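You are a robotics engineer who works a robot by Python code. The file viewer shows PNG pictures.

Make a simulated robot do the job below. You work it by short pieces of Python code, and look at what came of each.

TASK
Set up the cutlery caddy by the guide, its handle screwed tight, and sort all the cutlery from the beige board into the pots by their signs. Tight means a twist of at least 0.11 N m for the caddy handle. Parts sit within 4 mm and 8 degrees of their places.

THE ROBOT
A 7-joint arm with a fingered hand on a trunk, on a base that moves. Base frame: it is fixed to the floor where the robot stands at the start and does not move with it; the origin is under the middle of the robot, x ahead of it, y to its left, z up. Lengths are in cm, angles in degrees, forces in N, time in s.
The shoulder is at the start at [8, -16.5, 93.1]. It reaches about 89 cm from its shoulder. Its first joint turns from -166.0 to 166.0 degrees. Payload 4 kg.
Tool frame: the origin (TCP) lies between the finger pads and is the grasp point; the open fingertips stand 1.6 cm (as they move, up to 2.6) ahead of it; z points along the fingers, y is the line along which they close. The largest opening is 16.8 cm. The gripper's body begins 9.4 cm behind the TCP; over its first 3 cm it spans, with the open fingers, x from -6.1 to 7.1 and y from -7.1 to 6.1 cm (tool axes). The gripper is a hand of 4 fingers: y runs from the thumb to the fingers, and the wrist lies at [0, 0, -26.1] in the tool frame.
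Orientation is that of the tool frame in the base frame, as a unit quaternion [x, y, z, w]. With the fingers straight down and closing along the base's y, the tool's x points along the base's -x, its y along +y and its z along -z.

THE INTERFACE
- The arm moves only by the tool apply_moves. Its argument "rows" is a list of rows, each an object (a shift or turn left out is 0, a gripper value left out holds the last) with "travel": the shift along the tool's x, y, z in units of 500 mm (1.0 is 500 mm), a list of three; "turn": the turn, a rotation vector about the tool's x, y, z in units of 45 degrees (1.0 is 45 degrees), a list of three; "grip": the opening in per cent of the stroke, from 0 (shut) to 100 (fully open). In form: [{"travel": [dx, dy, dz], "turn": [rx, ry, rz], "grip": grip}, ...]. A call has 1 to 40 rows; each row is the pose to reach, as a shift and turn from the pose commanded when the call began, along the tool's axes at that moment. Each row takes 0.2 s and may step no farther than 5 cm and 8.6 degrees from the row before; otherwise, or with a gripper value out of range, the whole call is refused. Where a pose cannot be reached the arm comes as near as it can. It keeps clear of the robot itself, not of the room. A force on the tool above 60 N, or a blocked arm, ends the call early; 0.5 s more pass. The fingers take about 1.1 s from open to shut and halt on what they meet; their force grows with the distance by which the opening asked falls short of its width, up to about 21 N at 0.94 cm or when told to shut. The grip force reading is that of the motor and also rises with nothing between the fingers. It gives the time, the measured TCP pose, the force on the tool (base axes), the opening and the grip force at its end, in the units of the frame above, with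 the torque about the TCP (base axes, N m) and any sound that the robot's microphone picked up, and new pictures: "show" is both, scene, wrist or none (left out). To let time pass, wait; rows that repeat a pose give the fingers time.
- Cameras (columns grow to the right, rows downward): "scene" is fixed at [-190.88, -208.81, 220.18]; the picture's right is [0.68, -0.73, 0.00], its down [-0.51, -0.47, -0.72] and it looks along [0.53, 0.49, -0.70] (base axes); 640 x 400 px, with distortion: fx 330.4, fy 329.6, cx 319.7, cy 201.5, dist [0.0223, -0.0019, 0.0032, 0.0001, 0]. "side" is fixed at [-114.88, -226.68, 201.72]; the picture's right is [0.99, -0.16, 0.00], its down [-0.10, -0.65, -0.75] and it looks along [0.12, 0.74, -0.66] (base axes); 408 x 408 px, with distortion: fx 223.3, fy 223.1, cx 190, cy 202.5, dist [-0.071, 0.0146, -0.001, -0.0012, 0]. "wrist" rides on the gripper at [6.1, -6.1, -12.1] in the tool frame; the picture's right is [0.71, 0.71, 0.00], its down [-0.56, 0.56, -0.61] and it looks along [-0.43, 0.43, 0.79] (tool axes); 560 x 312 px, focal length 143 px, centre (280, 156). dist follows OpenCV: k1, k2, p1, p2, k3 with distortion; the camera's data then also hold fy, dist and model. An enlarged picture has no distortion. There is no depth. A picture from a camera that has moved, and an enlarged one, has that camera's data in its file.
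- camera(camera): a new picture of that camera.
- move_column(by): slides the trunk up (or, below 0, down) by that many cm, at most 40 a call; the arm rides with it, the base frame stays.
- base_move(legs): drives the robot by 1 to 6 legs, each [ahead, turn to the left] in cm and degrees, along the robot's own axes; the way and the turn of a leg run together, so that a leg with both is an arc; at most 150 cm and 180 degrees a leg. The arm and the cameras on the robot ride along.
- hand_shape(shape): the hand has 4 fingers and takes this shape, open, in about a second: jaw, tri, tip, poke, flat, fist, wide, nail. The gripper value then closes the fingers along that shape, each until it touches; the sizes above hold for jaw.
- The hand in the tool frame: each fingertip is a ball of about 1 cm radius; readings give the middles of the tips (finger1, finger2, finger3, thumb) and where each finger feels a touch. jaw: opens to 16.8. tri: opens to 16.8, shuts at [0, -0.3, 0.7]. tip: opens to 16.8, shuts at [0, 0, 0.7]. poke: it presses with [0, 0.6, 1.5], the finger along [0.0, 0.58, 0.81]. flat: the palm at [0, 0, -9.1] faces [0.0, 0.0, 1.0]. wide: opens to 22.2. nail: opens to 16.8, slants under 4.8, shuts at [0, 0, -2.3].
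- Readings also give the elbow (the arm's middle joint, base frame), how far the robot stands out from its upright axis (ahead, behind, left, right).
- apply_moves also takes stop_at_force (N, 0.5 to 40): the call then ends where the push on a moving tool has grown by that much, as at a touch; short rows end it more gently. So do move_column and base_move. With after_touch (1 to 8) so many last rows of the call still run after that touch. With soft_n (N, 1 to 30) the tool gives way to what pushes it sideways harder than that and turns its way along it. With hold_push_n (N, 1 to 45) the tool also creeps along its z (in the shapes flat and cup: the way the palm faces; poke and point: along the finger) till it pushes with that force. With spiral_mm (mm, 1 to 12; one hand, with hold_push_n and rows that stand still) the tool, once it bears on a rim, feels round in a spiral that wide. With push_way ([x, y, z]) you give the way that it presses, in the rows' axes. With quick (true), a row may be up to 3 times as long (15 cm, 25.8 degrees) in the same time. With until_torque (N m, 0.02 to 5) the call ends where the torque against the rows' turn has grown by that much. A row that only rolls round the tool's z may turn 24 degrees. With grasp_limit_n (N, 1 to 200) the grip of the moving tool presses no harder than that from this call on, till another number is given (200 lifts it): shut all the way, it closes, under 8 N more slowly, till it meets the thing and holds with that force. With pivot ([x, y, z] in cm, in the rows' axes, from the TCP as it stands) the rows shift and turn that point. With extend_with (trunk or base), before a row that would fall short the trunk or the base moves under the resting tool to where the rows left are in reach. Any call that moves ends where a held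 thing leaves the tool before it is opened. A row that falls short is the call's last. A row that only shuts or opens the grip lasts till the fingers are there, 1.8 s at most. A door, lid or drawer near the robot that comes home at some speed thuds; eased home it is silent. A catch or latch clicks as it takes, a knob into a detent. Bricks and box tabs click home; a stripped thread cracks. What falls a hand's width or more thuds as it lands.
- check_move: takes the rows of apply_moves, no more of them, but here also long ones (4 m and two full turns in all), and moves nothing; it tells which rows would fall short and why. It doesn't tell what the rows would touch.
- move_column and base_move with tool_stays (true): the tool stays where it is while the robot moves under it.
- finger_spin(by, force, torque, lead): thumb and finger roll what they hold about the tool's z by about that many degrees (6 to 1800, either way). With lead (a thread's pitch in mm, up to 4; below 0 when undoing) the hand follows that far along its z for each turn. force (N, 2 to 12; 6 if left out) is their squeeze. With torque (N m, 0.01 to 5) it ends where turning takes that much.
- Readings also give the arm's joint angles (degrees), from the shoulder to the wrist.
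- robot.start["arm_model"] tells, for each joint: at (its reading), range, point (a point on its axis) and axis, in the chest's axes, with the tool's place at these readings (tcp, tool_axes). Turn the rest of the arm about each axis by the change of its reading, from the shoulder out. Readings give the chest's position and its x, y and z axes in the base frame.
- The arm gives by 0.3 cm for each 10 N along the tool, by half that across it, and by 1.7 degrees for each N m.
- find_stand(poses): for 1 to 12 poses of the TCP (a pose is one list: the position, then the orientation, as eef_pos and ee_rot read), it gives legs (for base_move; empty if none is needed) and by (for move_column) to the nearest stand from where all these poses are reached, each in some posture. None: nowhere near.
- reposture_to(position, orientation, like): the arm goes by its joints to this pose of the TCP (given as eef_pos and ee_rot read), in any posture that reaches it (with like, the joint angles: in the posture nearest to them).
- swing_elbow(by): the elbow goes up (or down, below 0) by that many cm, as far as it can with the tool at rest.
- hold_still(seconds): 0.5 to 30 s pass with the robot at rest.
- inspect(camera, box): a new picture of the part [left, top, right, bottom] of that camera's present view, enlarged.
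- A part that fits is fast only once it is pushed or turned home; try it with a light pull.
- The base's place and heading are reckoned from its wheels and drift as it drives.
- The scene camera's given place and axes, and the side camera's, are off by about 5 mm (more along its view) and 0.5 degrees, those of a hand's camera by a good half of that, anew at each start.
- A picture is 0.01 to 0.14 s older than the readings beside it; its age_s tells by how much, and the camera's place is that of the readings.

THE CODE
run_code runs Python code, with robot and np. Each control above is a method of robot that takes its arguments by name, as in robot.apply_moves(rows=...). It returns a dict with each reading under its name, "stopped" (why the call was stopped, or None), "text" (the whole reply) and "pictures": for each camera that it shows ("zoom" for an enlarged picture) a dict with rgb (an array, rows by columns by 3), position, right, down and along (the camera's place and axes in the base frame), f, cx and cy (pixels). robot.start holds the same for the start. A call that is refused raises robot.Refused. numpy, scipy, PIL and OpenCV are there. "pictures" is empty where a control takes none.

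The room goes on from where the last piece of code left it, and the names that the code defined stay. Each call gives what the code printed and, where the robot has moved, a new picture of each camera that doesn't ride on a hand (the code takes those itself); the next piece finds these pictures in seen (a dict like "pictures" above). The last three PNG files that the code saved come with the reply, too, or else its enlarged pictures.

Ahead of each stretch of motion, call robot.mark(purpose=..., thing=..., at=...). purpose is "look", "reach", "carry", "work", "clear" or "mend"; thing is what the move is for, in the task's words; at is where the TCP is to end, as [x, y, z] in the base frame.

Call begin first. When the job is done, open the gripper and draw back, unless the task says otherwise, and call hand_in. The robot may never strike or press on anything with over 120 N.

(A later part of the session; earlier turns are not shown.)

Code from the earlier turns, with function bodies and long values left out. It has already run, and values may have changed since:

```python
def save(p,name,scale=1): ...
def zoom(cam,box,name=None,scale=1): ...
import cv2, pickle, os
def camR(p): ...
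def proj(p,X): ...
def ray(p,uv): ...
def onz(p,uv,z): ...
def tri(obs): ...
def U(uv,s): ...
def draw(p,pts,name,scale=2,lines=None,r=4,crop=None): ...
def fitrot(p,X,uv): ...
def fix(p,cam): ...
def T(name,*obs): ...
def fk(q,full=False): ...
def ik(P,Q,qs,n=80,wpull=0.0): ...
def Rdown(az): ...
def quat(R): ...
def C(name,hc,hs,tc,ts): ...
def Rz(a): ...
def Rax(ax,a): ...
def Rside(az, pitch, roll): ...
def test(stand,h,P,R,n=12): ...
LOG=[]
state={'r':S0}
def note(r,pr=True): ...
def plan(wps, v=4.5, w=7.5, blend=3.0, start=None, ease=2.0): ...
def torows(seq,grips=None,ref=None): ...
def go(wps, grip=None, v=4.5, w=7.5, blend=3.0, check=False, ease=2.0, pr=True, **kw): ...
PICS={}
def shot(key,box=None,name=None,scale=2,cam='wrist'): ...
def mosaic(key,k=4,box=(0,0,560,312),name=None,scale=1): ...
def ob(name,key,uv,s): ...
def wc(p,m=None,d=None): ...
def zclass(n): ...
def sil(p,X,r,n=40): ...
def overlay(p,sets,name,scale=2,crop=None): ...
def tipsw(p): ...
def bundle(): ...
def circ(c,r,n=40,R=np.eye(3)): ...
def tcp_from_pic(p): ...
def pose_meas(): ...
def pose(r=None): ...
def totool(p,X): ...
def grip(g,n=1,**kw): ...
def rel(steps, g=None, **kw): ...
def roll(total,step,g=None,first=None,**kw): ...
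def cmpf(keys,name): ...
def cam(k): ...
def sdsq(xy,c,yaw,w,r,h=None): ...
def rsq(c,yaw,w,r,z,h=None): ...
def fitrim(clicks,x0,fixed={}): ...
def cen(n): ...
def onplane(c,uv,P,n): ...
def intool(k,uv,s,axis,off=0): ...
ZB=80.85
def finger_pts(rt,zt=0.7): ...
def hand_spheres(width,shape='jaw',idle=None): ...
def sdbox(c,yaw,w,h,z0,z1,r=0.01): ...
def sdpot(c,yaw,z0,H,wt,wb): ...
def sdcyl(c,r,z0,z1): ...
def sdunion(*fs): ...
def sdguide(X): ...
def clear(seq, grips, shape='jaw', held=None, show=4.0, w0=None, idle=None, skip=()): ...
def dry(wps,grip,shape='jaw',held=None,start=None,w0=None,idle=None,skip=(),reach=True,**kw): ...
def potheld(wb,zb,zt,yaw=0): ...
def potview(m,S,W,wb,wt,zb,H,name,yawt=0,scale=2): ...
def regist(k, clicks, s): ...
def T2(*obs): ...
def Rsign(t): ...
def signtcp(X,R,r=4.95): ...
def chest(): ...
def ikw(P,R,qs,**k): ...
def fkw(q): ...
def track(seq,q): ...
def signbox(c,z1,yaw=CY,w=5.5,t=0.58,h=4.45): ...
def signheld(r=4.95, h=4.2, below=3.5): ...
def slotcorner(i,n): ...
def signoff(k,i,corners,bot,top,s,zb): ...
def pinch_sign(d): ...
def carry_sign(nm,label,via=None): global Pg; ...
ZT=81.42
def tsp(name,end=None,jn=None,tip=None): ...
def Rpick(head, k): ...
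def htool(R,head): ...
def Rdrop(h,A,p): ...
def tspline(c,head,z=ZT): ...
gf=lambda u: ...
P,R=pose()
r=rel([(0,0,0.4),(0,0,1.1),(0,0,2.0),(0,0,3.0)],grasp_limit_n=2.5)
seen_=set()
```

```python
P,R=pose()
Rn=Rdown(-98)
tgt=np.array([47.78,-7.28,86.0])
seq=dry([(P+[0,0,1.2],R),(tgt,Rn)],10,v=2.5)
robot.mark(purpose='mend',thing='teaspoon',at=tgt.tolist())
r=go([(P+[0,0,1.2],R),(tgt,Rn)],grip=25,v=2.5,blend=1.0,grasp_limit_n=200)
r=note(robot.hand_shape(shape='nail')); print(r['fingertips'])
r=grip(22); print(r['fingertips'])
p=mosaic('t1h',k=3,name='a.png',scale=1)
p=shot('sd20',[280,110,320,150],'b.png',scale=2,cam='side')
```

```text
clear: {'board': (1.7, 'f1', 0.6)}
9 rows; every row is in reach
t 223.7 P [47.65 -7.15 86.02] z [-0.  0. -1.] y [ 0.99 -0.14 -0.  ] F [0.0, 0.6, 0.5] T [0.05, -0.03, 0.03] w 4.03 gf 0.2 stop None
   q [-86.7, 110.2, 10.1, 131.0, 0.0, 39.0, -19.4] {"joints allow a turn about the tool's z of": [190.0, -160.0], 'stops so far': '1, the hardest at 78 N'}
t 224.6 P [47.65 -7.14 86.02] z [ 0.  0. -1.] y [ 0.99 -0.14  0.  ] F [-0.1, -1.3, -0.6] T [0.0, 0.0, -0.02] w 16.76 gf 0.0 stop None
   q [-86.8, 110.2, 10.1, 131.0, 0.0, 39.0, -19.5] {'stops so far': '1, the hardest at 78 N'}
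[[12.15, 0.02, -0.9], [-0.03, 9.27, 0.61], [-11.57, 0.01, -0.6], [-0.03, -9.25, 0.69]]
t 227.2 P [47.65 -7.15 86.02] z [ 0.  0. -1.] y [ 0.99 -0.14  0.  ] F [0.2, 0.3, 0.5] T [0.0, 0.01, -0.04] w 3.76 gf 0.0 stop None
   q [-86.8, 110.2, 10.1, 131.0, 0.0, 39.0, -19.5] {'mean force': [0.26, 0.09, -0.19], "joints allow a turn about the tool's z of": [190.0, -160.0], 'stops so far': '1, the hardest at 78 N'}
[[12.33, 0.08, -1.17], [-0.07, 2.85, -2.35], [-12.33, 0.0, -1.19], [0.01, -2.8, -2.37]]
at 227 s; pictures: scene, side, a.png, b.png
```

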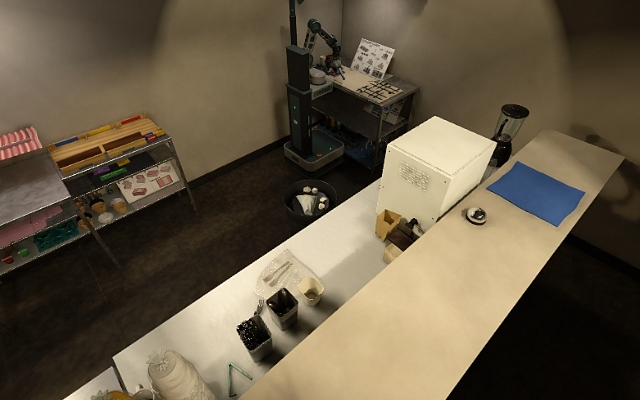

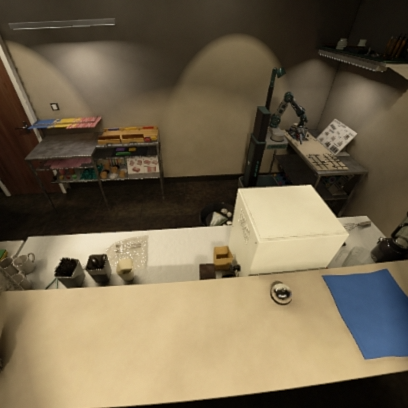

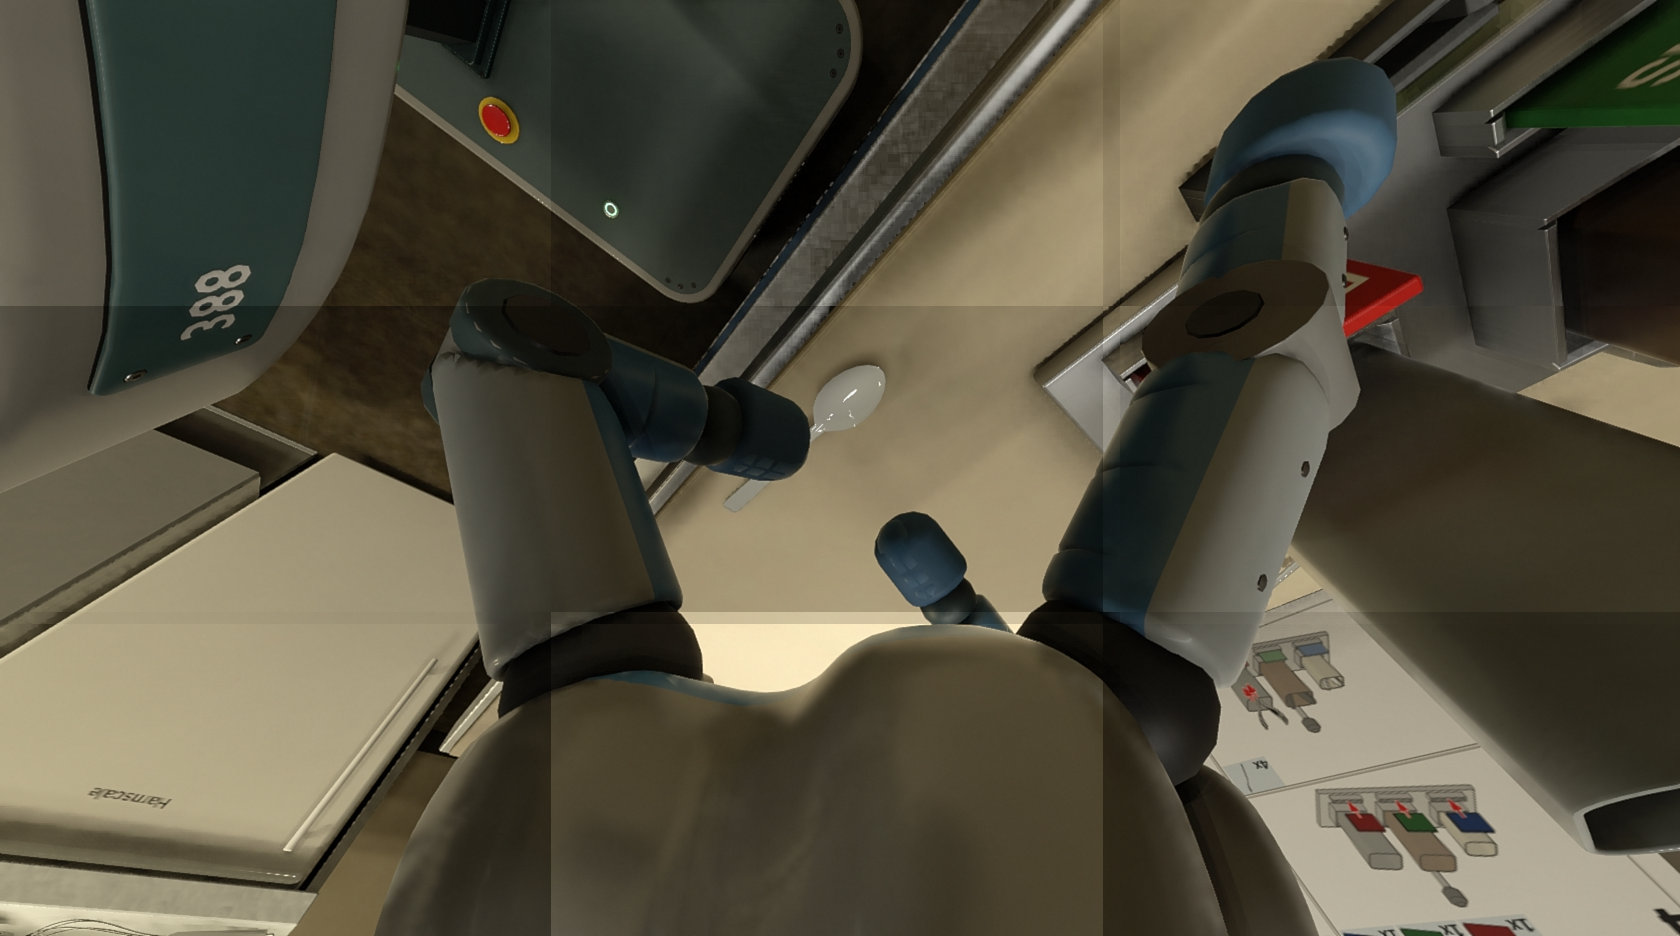

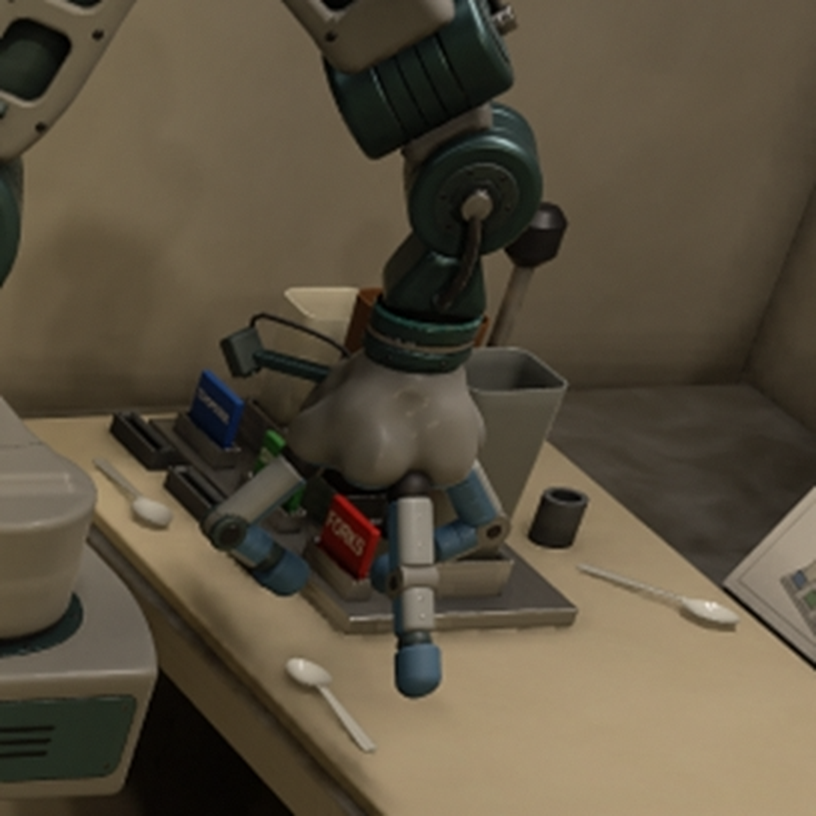

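```python
for l in LOG:
    if 'touch' in l:
        for t,c in zip(l['touch'],l['fingertips']):
            if t is not None and l['time_s']>120:
                d=np.array(t)-c; print(l['time_s'],l['shape'],l['width'],l['grip_force'],c,np.round(d,2),round(float(np.linalg.norm(d)),2))
p=shot('n1',[225,105,335,210],'a.png',scale=2)
p=shot('n2',[286,132,302,148],'b.png',scale=2,cam='side')
p=shot('n3',[304,132,320,148],'c.png',scale=2,cam='side')
```

```text
120.3 jaw 4.83 8.4 [3.11, -0.02, 0.72] [-0.59  0.01 -0.13] 0.6
120.3 jaw 4.83 8.4 [-0.06, 3.25, 0.71] [ 0.1  -0.73 -0.06] 0.74
120.3 jaw 4.83 8.4 [-3.3, 0.03, 0.67] [ 0.74 -0.1  -0.06] 0.75
120.3 jaw 4.83 8.4 [0.06, -3.31, 0.62] [-0.08  0.77  0.03] 0.77
122.8 jaw 4.83 7.8 [3.11, -0.02, 0.72] [-0.61  0.05 -0.11] 0.62
122.8 jaw 4.83 7.8 [-0.06, 3.25, 0.71] [-0.04 -0.72 -0.12] 0.73
122.8 jaw 4.83 7.8 [-3.3, 0.03, 0.67] [ 0.74 -0.05 -0.07] 0.74
122.8 jaw 4.83 7.8 [0.06, -3.31, 0.62] [ 0.    0.71 -0.01] 0.71
125.7 jaw 4.86 8.1 [3.11, -0.02, 0.72] [-0.64 -0.02 -0.11] 0.65
125.7 jaw 4.86 8.1 [-0.06, 3.25, 0.71] [ 0.04 -0.74 -0.03] 0.74
125.7 jaw 4.86 8.1 [-3.3, 0.03, 0.67] [ 0.78 -0.08 -0.04] 0.79
125.7 jaw 4.86 8.1 [0.06, -3.31, 0.62] [-0.03  0.71 -0.1 ] 0.72
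134.2 jaw 6.95 8.3 [4.37, 0.0, 0.75] [-0.61 -0.04 -0.22] 0.65
134.2 jaw 6.95 8.3 [0.0, 4.43, 0.7] [ 0.1  -0.63 -0.02] 0.64
134.2 jaw 6.95 8.3 [-4.3, 0.01, 0.55] [0.64 0.04 0.01] 0.64
134.2 jaw 6.95 8.3 [0.01, -4.24, 0.6] [-0.03  0.67 -0.01] 0.67
138.1 jaw 6.95 7.9 [4.37, 0.0, 0.75] [-0.69 -0.03 -0.17] 0.71
138.1 jaw 6.95 7.9 [0.0, 4.43, 0.7] [-0.01 -0.67  0.02] 0.67
138.1 jaw 6.95 7.9 [-4.3, 0.01, 0.55] [ 0.64  0.03 -0.03] 0.64
138.1 jaw 6.95 7.9 [0.01, -4.24, 0.6] [-0.04  0.68 -0.03] 0.68
141.1 jaw 6.92 7.6 [4.35, 0.04, 0.56] [-0.6  -0.07 -0.01] 0.6
141.1 jaw 6.92 7.6 [0.0, 4.43, 0.7] [-0.02 -0.64 -0.1 ] 0.65
141.1 jaw 6.92 7.6 [-4.3, 0.01, 0.55] [ 0.71 -0.12  0.1 ] 0.73
141.1 jaw 6.92 7.6 [0.01, -4.24, 0.6] [ 0.01  0.59 -0.05] 0.59
149.2 jaw 6.91 8.1 [4.42, 0.08, 0.67] [-0.76 -0.1   0.03] 0.77
149.2 jaw 6.91 8.1 [0.05, 4.43, 0.73] [-0.05 -0.73 -0.12] 0.74
149.2 jaw 6.91 8.1 [-4.38, 0.02, 0.73] [ 0.63 -0.02 -0.1 ] 0.64
149.2 jaw 6.91 8.1 [0.07, -4.43, 0.62] [-0.1   0.8  -0.05] 0.81
152.4 jaw 6.9 8.1 [4.42, 0.08, 0.67] [-0.75 -0.17 -0.05] 0.77
152.4 jaw 6.9 8.1 [0.05, 4.43, 0.73] [-0.07 -0.75 -0.06] 0.76
152.4 jaw 6.9 8.1 [-4.38, 0.02, 0.73] [ 0.61 -0.05 -0.13] 0.63
152.4 jaw 6.9 8.1 [0.02, -4.35, 0.61] [0.   0.72 0.05] 0.72
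155.1 jaw 6.89 8.4 [4.42, 0.08, 0.67] [-0.72 -0.06 -0.07] 0.73
155.1 jaw 6.89 8.4 [0.05, 4.43, 0.73] [-0.07 -0.73 -0.09] 0.74
155.1 jaw 6.89 8.4 [-4.4, -0.01, 0.54] [0.68 0.02 0.02] 0.68
155.1 jaw 6.89 8.4 [0.02, -4.35, 0.61] [ 0.02  0.75 -0.04] 0.75
164.7 jaw 7.91 4.7 [0.01, 5.02, 0.69] [-0.37 -0.61 -0.09] 0.72
164.7 jaw 7.91 4.7 [-4.95, 0.02, 0.54] [0.55 0.42 0.  ] 0.69
166.8 jaw 7.91 4.7 [0.01, 5.02, 0.69] [-0.33 -0.66 -0.12] 0.75
166.8 jaw 7.91 4.7 [-4.95, 0.02, 0.54] [0.53 0.37 0.06] 0.65
168.3 jaw 7.92 5.0 [-0.11, 4.83, 0.62] [-0.35 -0.57  0.  ] 0.67
168.3 jaw 7.92 5.0 [-4.95, 0.02, 0.54] [0.61 0.36 0.09] 0.71
170.7 jaw 7.92 4.5 [-0.02, 5.0, 0.59] [-0.4  -0.57  0.13] 0.71
170.7 jaw 7.92 4.5 [-4.95, 0.02, 0.54] [0.58 0.39 0.02] 0.7
176.0 jaw 7.48 0.0 [-0.02, 4.97, 0.66] [-0.4  -0.54  0.05] 0.67
176.0 jaw 7.48 0.0 [-4.94, 0.06, 0.8] [ 0.68  0.38 -0.15] 0.79
187.5 jaw 6.88 5.4 [-0.06, 4.83, 0.61] [-0.46 -0.41  0.05] 0.62
187.5 jaw 6.88 5.4 [-5.04, 0.01, 0.69] [ 0.59  0.51 -0.01] 0.78
189.6 jaw 6.88 4.6 [0.07, 4.86, 0.75] [-0.61 -0.38 -0.02] 0.72
189.6 jaw 6.88 4.6 [-5.04, 0.01, 0.69] [0.53 0.47 0.02] 0.71
191.0 jaw 6.88 4.7 [0.07, 4.86, 0.75] [-0.53 -0.43 -0.01] 0.68
191.0 jaw 6.88 4.7 [-5.04, 0.01, 0.69] [0.52 0.52 0.07] 0.74
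193.0 jaw 6.88 4.8 [0.07, 4.86, 0.75] [-0.52 -0.45 -0.11] 0.7
193.0 jaw 6.88 4.8 [-5.04, 0.01, 0.69] [0.51 0.49 0.02] 0.71
201.9 jaw 7.78 4.7 [-0.06, 4.97, 0.59] [-0.39 -0.56  0.05] 0.68
201.9 jaw 7.78 4.7 [-5.01, 0.04, 0.57] [ 0.59  0.3  -0.03] 0.66
205.0 jaw 7.79 5.3 [-0.06, 4.97, 0.59] [-0.34 -0.53  0.04] 0.63
205.0 jaw 7.79 5.3 [-5.01, 0.04, 0.57] [ 0.75  0.34 -0.04] 0.82
210.6 jaw 7.81 5.2 [-0.06, 4.97, 0.59] [-0.31 -0.57 -0.01] 0.65
210.6 jaw 7.81 5.2 [-5.01, 0.04, 0.57] [0.6  0.31 0.03] 0.68
219.1 jaw 4.74 0.1 [3.27, -0.02, 0.57] [0.14 0.37 1.11] 1.18
220.3 jaw 1.89 3.9 [2.03, 0.02, 0.72] [-0.6   0.17  0.49] 0.79
220.3 jaw 1.89 3.9 [0.03, 2.14, 0.72] [ 0.09 -0.53  0.46] 0.71
220.3 jaw 1.89 3.9 [-2.07, 0.07, 0.74] [ 0.51 -0.27  0.51] 0.77
220.3 jaw 1.89 3.9 [0.01, -1.92, 0.65] [-0.35  0.58  0.61] 0.91
at 227 s; pictures: a.png, b.png, c.png
```

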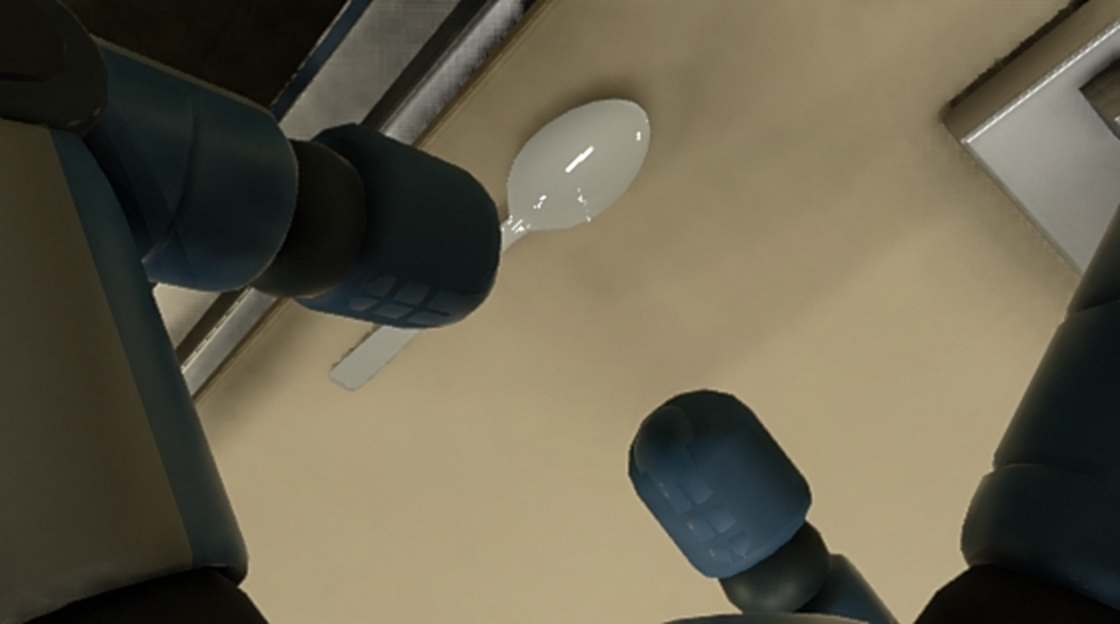

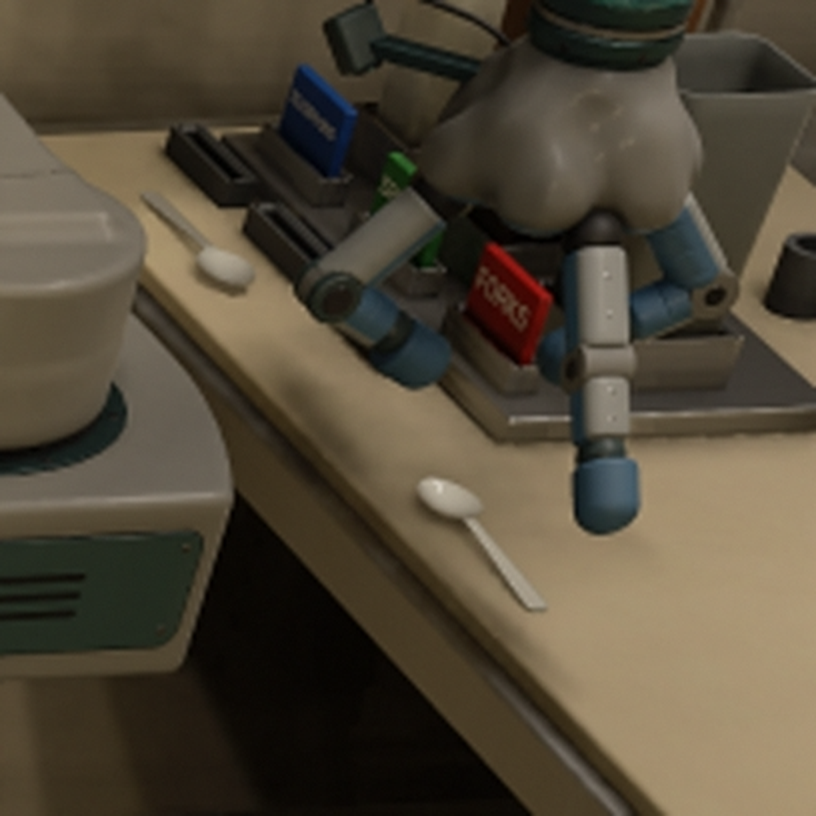

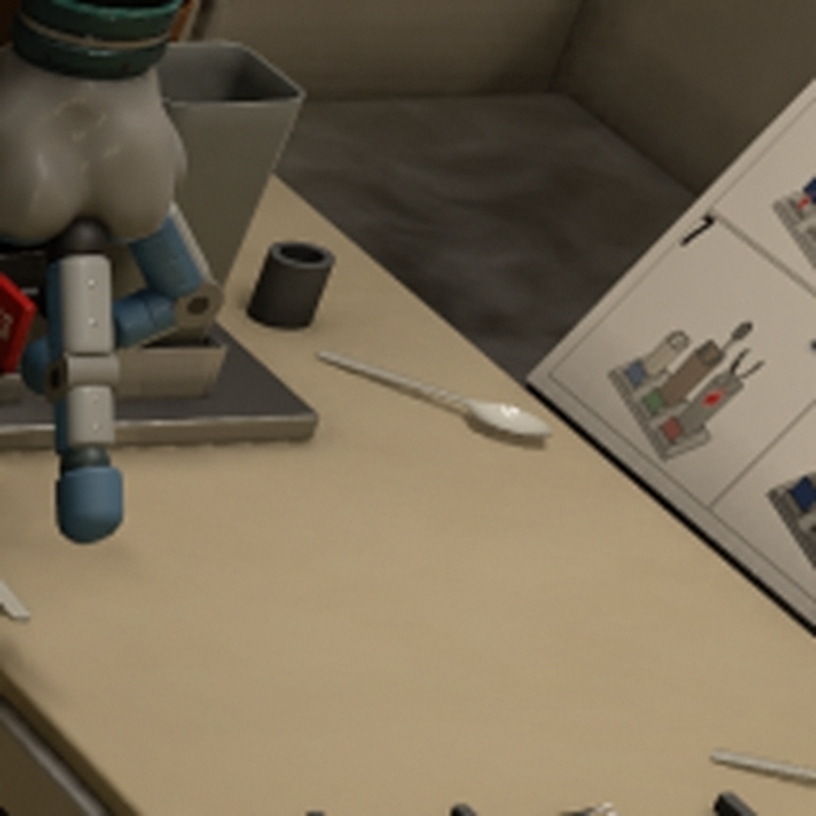

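```python
for l in LOG:
    if l.get('shape')=='tip': print(l['time_s'],l['width'],l['grip_force'],l['fingertips'][0],l['fingertips'][1],(l.get('touch') or [None])[0:2])
p=shot('n4',[230,10,380,150],'a.png',scale=2)
save(PICS['Qw'],'b.png',1.0)
print(PICS['Qw']['rgb'].shape, PICS['Qw']['tcp'][0])
p=shot('n5',[340,64,400,112],'c.png',scale=2,cam='scene')
```

```text
6.9 16.78 0.1 [12.12, -0.05, -0.94] [-0.08, 9.24, 0.73] [None]
9.5 16.78 0.1 [12.33, -0.01, -1.17] [-0.08, 9.24, 0.73] [None]
11.0 16.78 0.1 [12.33, -0.01, -1.17] [-0.08, 9.24, 0.73] [None]
12.5 8.17 1.9 [12.33, -0.01, -1.17] [-0.06, 5.08, 0.79] [None]
13.8 4.49 0.1 [12.22, 0.0, -1.14] [0.04, 2.81, 0.47] [None]
15.3 2.77 12.3 [11.21, -0.02, -0.25] [0.11, 2.3, 0.66] [None, [0.0, 1.76, 0.73]]
17.2 2.77 11.5 [9.76, 0.0, 0.45] [0.11, 2.3, 0.66] [None, [0.03, 1.71, 0.64]]
19.9 2.72 12.2 [9.86, -0.03, 0.56] [0.01, 2.09, 0.63] [None, [-0.03, 1.5, 0.66]]
82.0 3.71 0.1 [12.34, 0.02, -1.23] [-0.02, 2.79, 0.72] [None]
86.3 5.69 0.0 [12.36, -0.05, -1.28] [-0.04, 3.81, 0.67] [None]
87.9 2.88 8.7 [12.24, 0.02, -1.09] [-0.02, 2.28, 0.67] [None, [0.15, 1.64, 0.66]]
94.4 2.89 8.6 [9.69, -0.05, 0.5] [-0.02, 2.28, 0.67] [None, [0.16, 1.58, 0.68]]
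95.7 5.49 0.1 [12.25, -0.02, -1.14] [-0.01, 3.61, 0.72] [None]
99.0 5.49 0.0 [12.41, 0.01, -1.2] [-0.01, 3.61, 0.72] [None]
101.5 2.79 8.9 [10.43, 0.02, 0.26] [-0.02, 2.25, 0.72] [None, [0.07, 1.57, 0.64]]
106.2 2.8 9.3 [9.67, 0.01, 0.52] [-0.08, 2.18, 0.55] [None, [-0.07, 1.54, 0.62]]
107.6 2.8 15.8 [9.67, 0.01, 0.52] [-0.08, 2.18, 0.55] [None, [0.02, 1.48, 0.55]]
109.6 2.8 15.6 [9.67, 0.01, 0.52] [-0.08, 2.18, 0.55] [None, [-0.15, 1.47, 0.61]]
(480, 840, 3) [ 71.92 -25.66  97.73]
at 227 s; pictures: a.png, b.png, c.png
```

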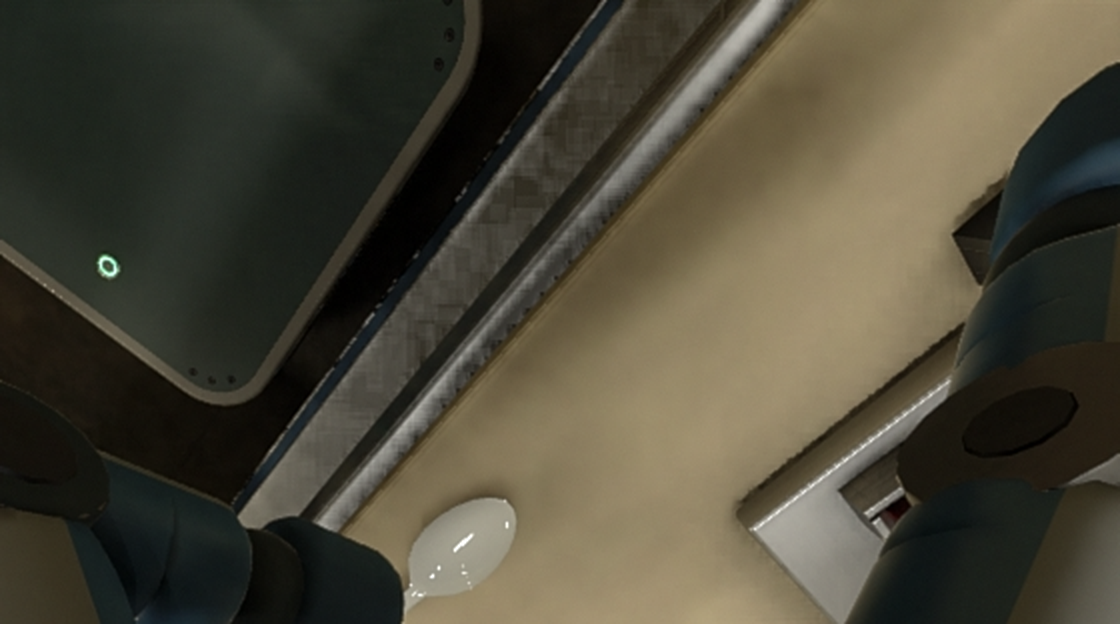

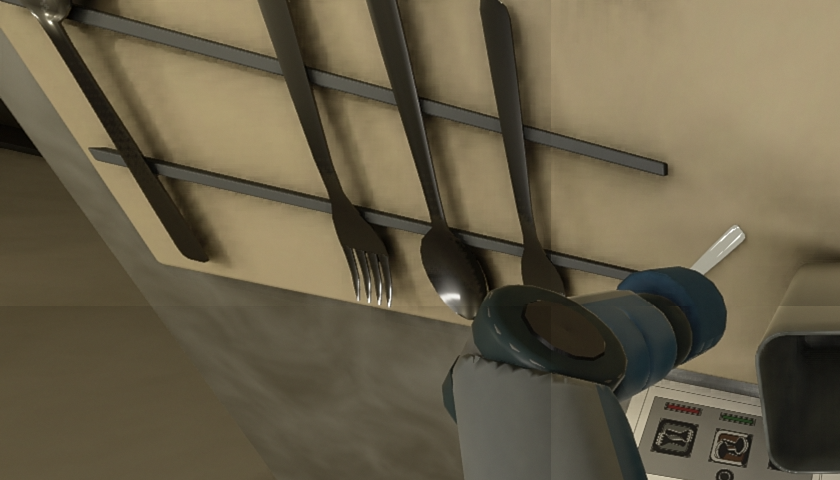

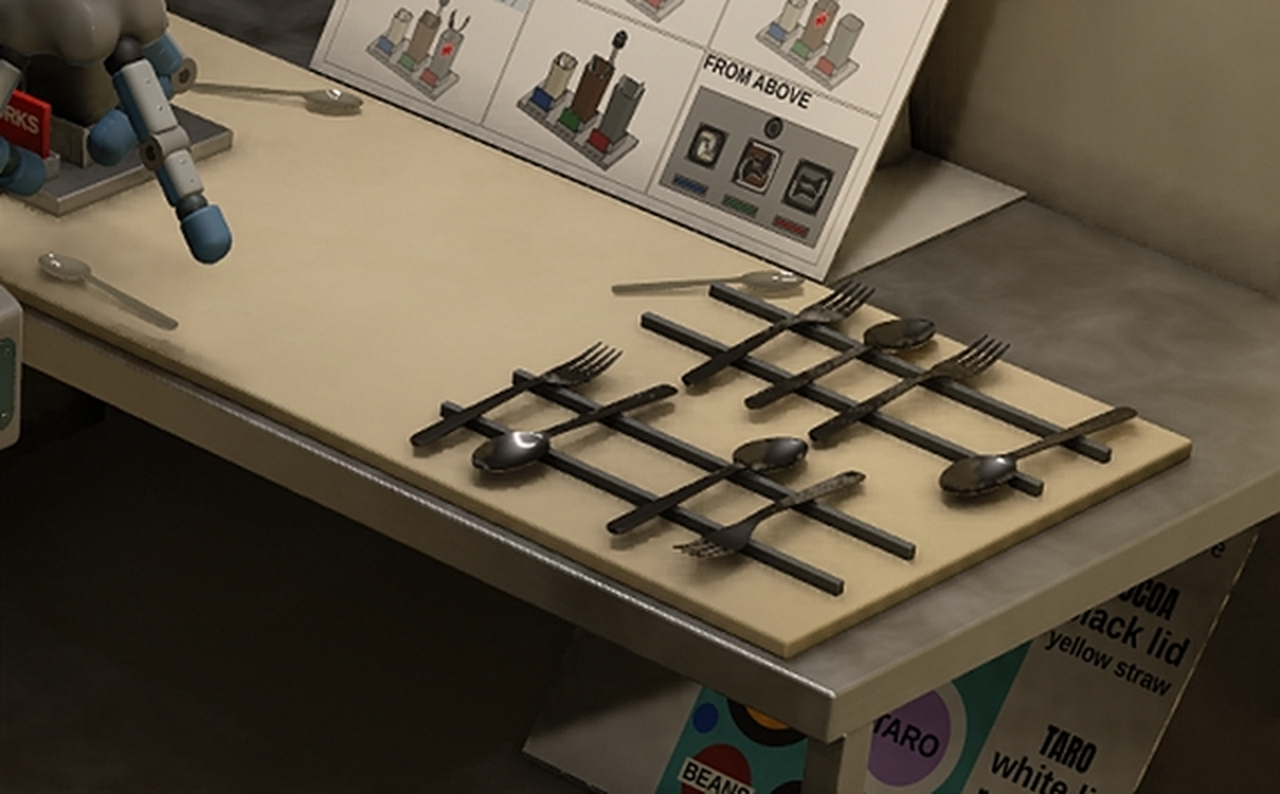

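```python
def bowlfit(key,seed,z,scale=2,thr=None,name=None):
    # outline of the white bowl -> centre and axis on the plane z
    p=PICS[key]; c=cam(key); im=np.asarray(p['rgb']).astype(float)
    sat=(im[...,0]-im[...,2])/(im[...,0]+1)
    m=((sat<(thr or 0.2))&(im.mean(2)>70)).astype(np.uint8)
    u0=U(seed,scale).round().astype(int)
    X0=onz(c,u0,z); px=np.linalg.norm(proj(c,X0+[0.1,0,0])-proj(c,X0))*10
    k=int(px*0.75)|1
    mo=cv2.morphologyEx(m,cv2.MORPH_OPEN,cv2.getStructuringElement(cv2.MORPH_ELLIPSE,(k,k)))
    n,lab=cv2.connectedComponents(mo); mm=(lab==lab[u0[1],u0[0]]).astype(np.uint8)
    cn=max(cv2.findContours(mm,cv2.RETR_EXTERNAL,cv2.CHAIN_APPROX_NONE)[0],key=len)[:,0,:]
    W=np.array([onz(c,u,z)[:2] for u in cn])
    (cx,cy),(a,b),ang=cv2.fitEllipse((W*100).astype(np.float32))
    if a<b: a,b,ang=b,a,ang+90
    return np.array([cx,cy])/100,a/100,b/100,ang%180
for z in(81.42,81.72):
    print(z,'n1',bowlfit('n1',(590,165),z), 'end',onz(cam('n1'),U((342,381),2),z-0.35))
    print(z,'t1d',bowlfit('t1d',(580,345),z))
overlay(PICS['n1'],[(cam('n1'),tspline(bowlfit('n1',(590,165),81.72)[0],82,81.72),'red')],'a.png',2)
print(pose()[0],ZB,ZT)
```

```text
81.42 n1 (array([47.92, -7.28]), 3.790078430175781, 2.308912658691406, 83.91326904296875) end [ 46.99 -16.26  81.07]
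81.42 t1d (array([47.72, -7.39]), 3.8067437744140626, 2.3438926696777345, 85.15985107421875)
81.72 n1 (array([47.82, -7.15]), 3.7210894775390626, 2.266884460449219, 83.91323852539062) end [ 46.91 -15.98  81.37]
81.72 t1d (array([47.53, -7.35]), 3.6832614135742188, 2.295260467529297, 85.28462219238281)
[47.71 -7.22 86.03] 80.85 81.42
at 227 s; pictures: a.png
```

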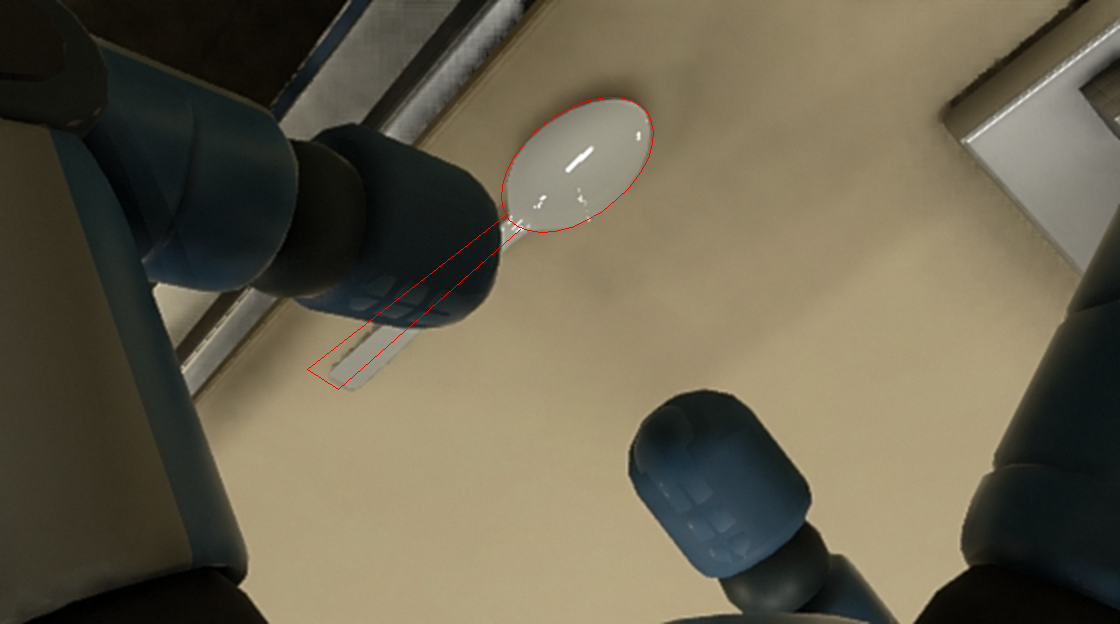

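```python
Rp=Rpick(84,1); tgt=np.array([47.87,-7.22,83.1])
robot.mark(purpose='mend',thing='teaspoon',at=tgt.tolist())
r=note(robot.hand_shape(shape='jaw'))
wps=[(tgt+[0,0,1.8],Rp),(tgt,Rp)]
dry(wps,20,v=1.2,w=7.5,blend=0.6)
r=go(wps,grip=20,v=1.2,w=7.5,blend=0.6)
print(pose()[0],r['fingertips'],r.get('touch'))
p=shot('t1i',[210,95,350,185],'a.png',scale=2)
```

```text
t 228.1 P [47.65 -7.14 86.01] z [ 0.  0. -1.] y [ 0.99 -0.14  0.  ] F [0.2, 1.2, -0.8] T [-0.02, 0.01, -0.02] w 16.59 gf 0.1 stop None
   q [-86.8, 110.2, 10.1, 131.0, 0.0, 39.0, -19.5] {'stops so far': '1, the hardest at 78 N'}
clear: {'board': (0.5, 'f1', 2.0), 'red': (3.4, 'f2', 2.0), 'plate': (3.5, 'f2', 2.0)}
10 rows; every row is in reach
t 230.6 P [47.94 -7.28 83.22] z [-0.  0. -1.] y [ 0.78  0.63 -0.  ] F [0.9, 0.6, 1.1] T [-0.01, 0.0, 0.01] w 3.43 gf 0.1 stop None
   q [-91.3, 113.8, 17.4, 128.3, -0.1, 34.5, -65.3] {"joints allow a turn about the tool's z of": [240.0, -110.0], 'stops so far': '1, the hardest at 78 N'}
[47.93 -7.35 83.15] [[2.53, 0.0, 0.58], [0.02, 2.55, 0.65], [-2.52, -0.05, 0.64], [-0.02, -2.45, 0.64]] None
at 231 s; pictures: scene, side, a.png
```

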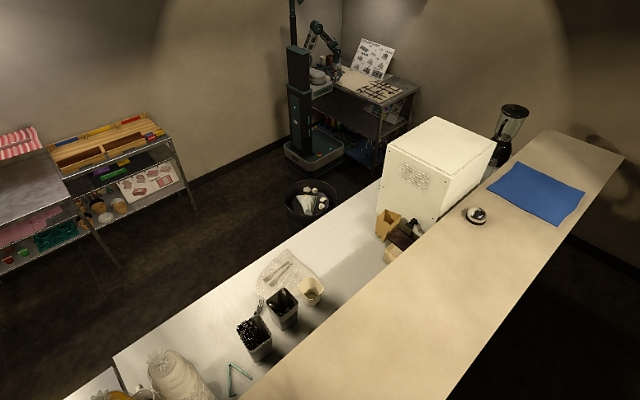

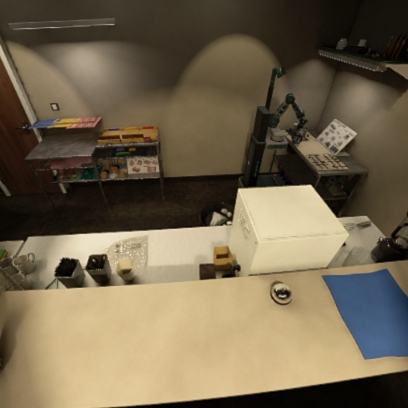

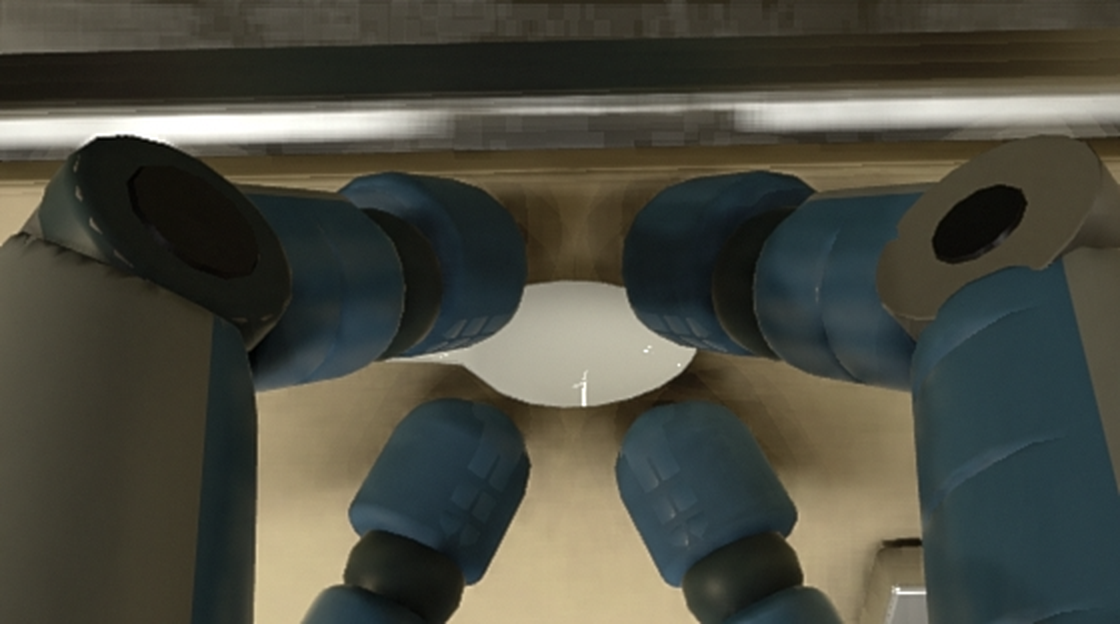

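```python
r=rel([(0,0,-0.08)]*6,g=0,grasp_limit_n=5)
print(pose()[0],r['fingertips'],r.get('touch'))
p=shot('t1j',[210,95,350,185],'a.png',scale=2)
```

```text
t 232.8 P [48.02 -7.18 83.12] z [-0.  0. -1.] y [ 0.78  0.63 -0.  ] F [-0.3, 0.6, 0.4] T [0.01, 0.0, 0.01] w 1.76 gf 4.7 stop None
   q [-91.3, 113.8, 17.4, 128.4, -0.1, 34.3, -65.3] {'mean force': [0.52, -0.11, 1.4], 'touch': [[0.75, 0.42, 0.59], None, None, [-0.52, -0.9, 0.48]], "joints allow a turn about the tool's z of": [240.0, -110.0], 'stops so far': '1, the hardest at 78 N'}
[47.92 -7.27 83.1 ] [[1.5, 0.01, 0.49], [0.04, 1.31, 0.53], [-1.03, 0.03, 0.51], [-0.04, -1.59, 0.49]] [[0.75, 0.42, 0.59], None, None, [-0.52, -0.9, 0.48]]
at 233 s; pictures: scene, side, a.png
```

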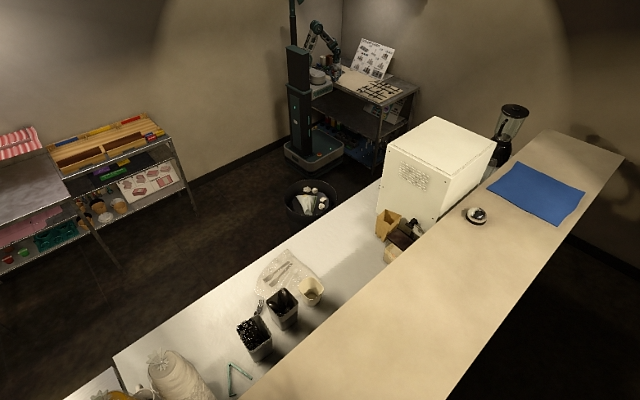

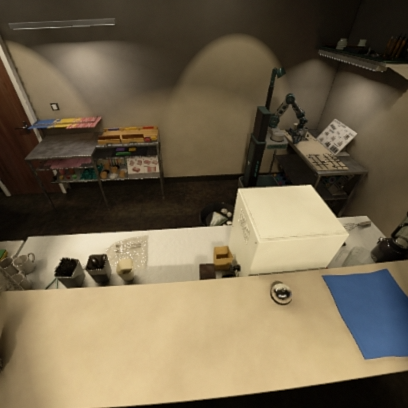

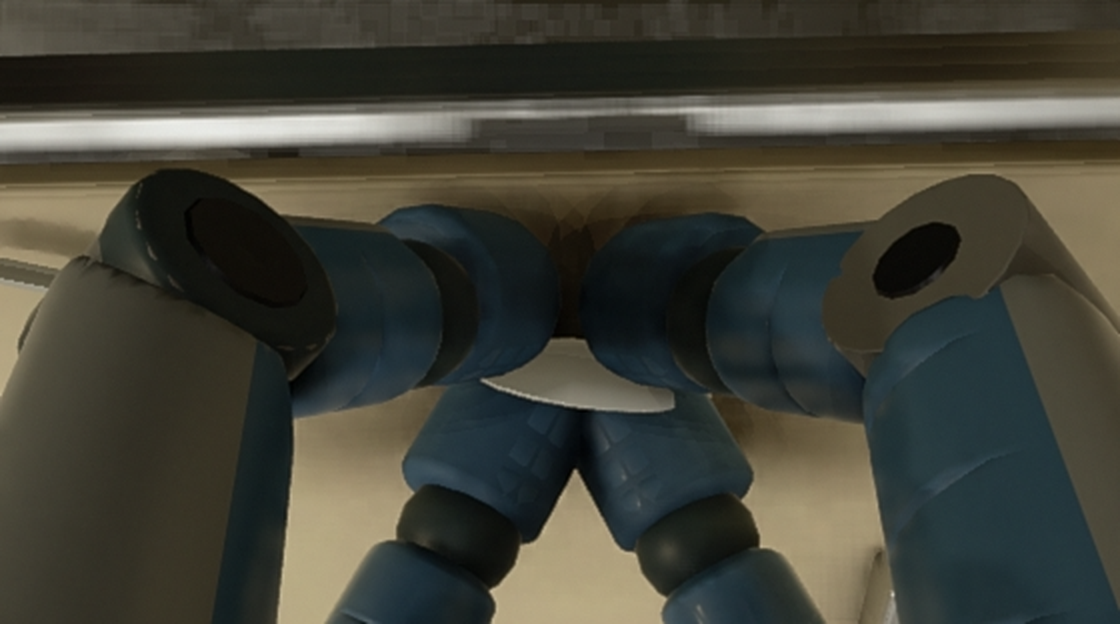

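```python
P,R=pose()
robot.mark(purpose='carry',thing='teaspoon',at=[float(P[0]),float(P[1]),float(P[2]+5)])
r=rel([(0,0,0.5),(0,0,1.3),(0,0,2.4),(0,0,3.7),(0,0,5.0)])
print(r['fingertips'],r.get('touch'))
p=mosaic('t1k',k=3,box=(140,70,420,226),name='a.png',scale=1.5)
p=shot('sd21',[286,128,306,148],'b.png',scale=2,cam='side')
p=shot('sc21',[328,64,358,88],'c.png',scale=1.5,cam='scene')
```

```text
t 234.3 P [48.12 -7.19 88.12] z [-0.  0. -1.] y [ 0.78  0.63 -0.  ] F [0.5, 0.3, 0.3] T [0.0, 0.03, -0.02] w 1.67 gf 5.0 stop None
   q [-90.5, 113.1, 9.2, 126.8, -0.1, 44.2, -65.3] {'touch': [[0.69, 0.37, 0.58], None, None, [-0.48, -0.9, 0.49]], "joints allow a turn about the tool's z of": [240.0, -110.0], 'stops so far': '1, the hardest at 78 N'}
[[1.45, 0.01, 0.54], [0.04, 1.31, 0.53], [-1.03, 0.03, 0.51], [-0.04, -1.59, 0.49]] [[0.69, 0.37, 0.58], None, None, [-0.48, -0.9, 0.49]]
at 234 s; pictures: scene, side, a.png, b.png, c.png
```

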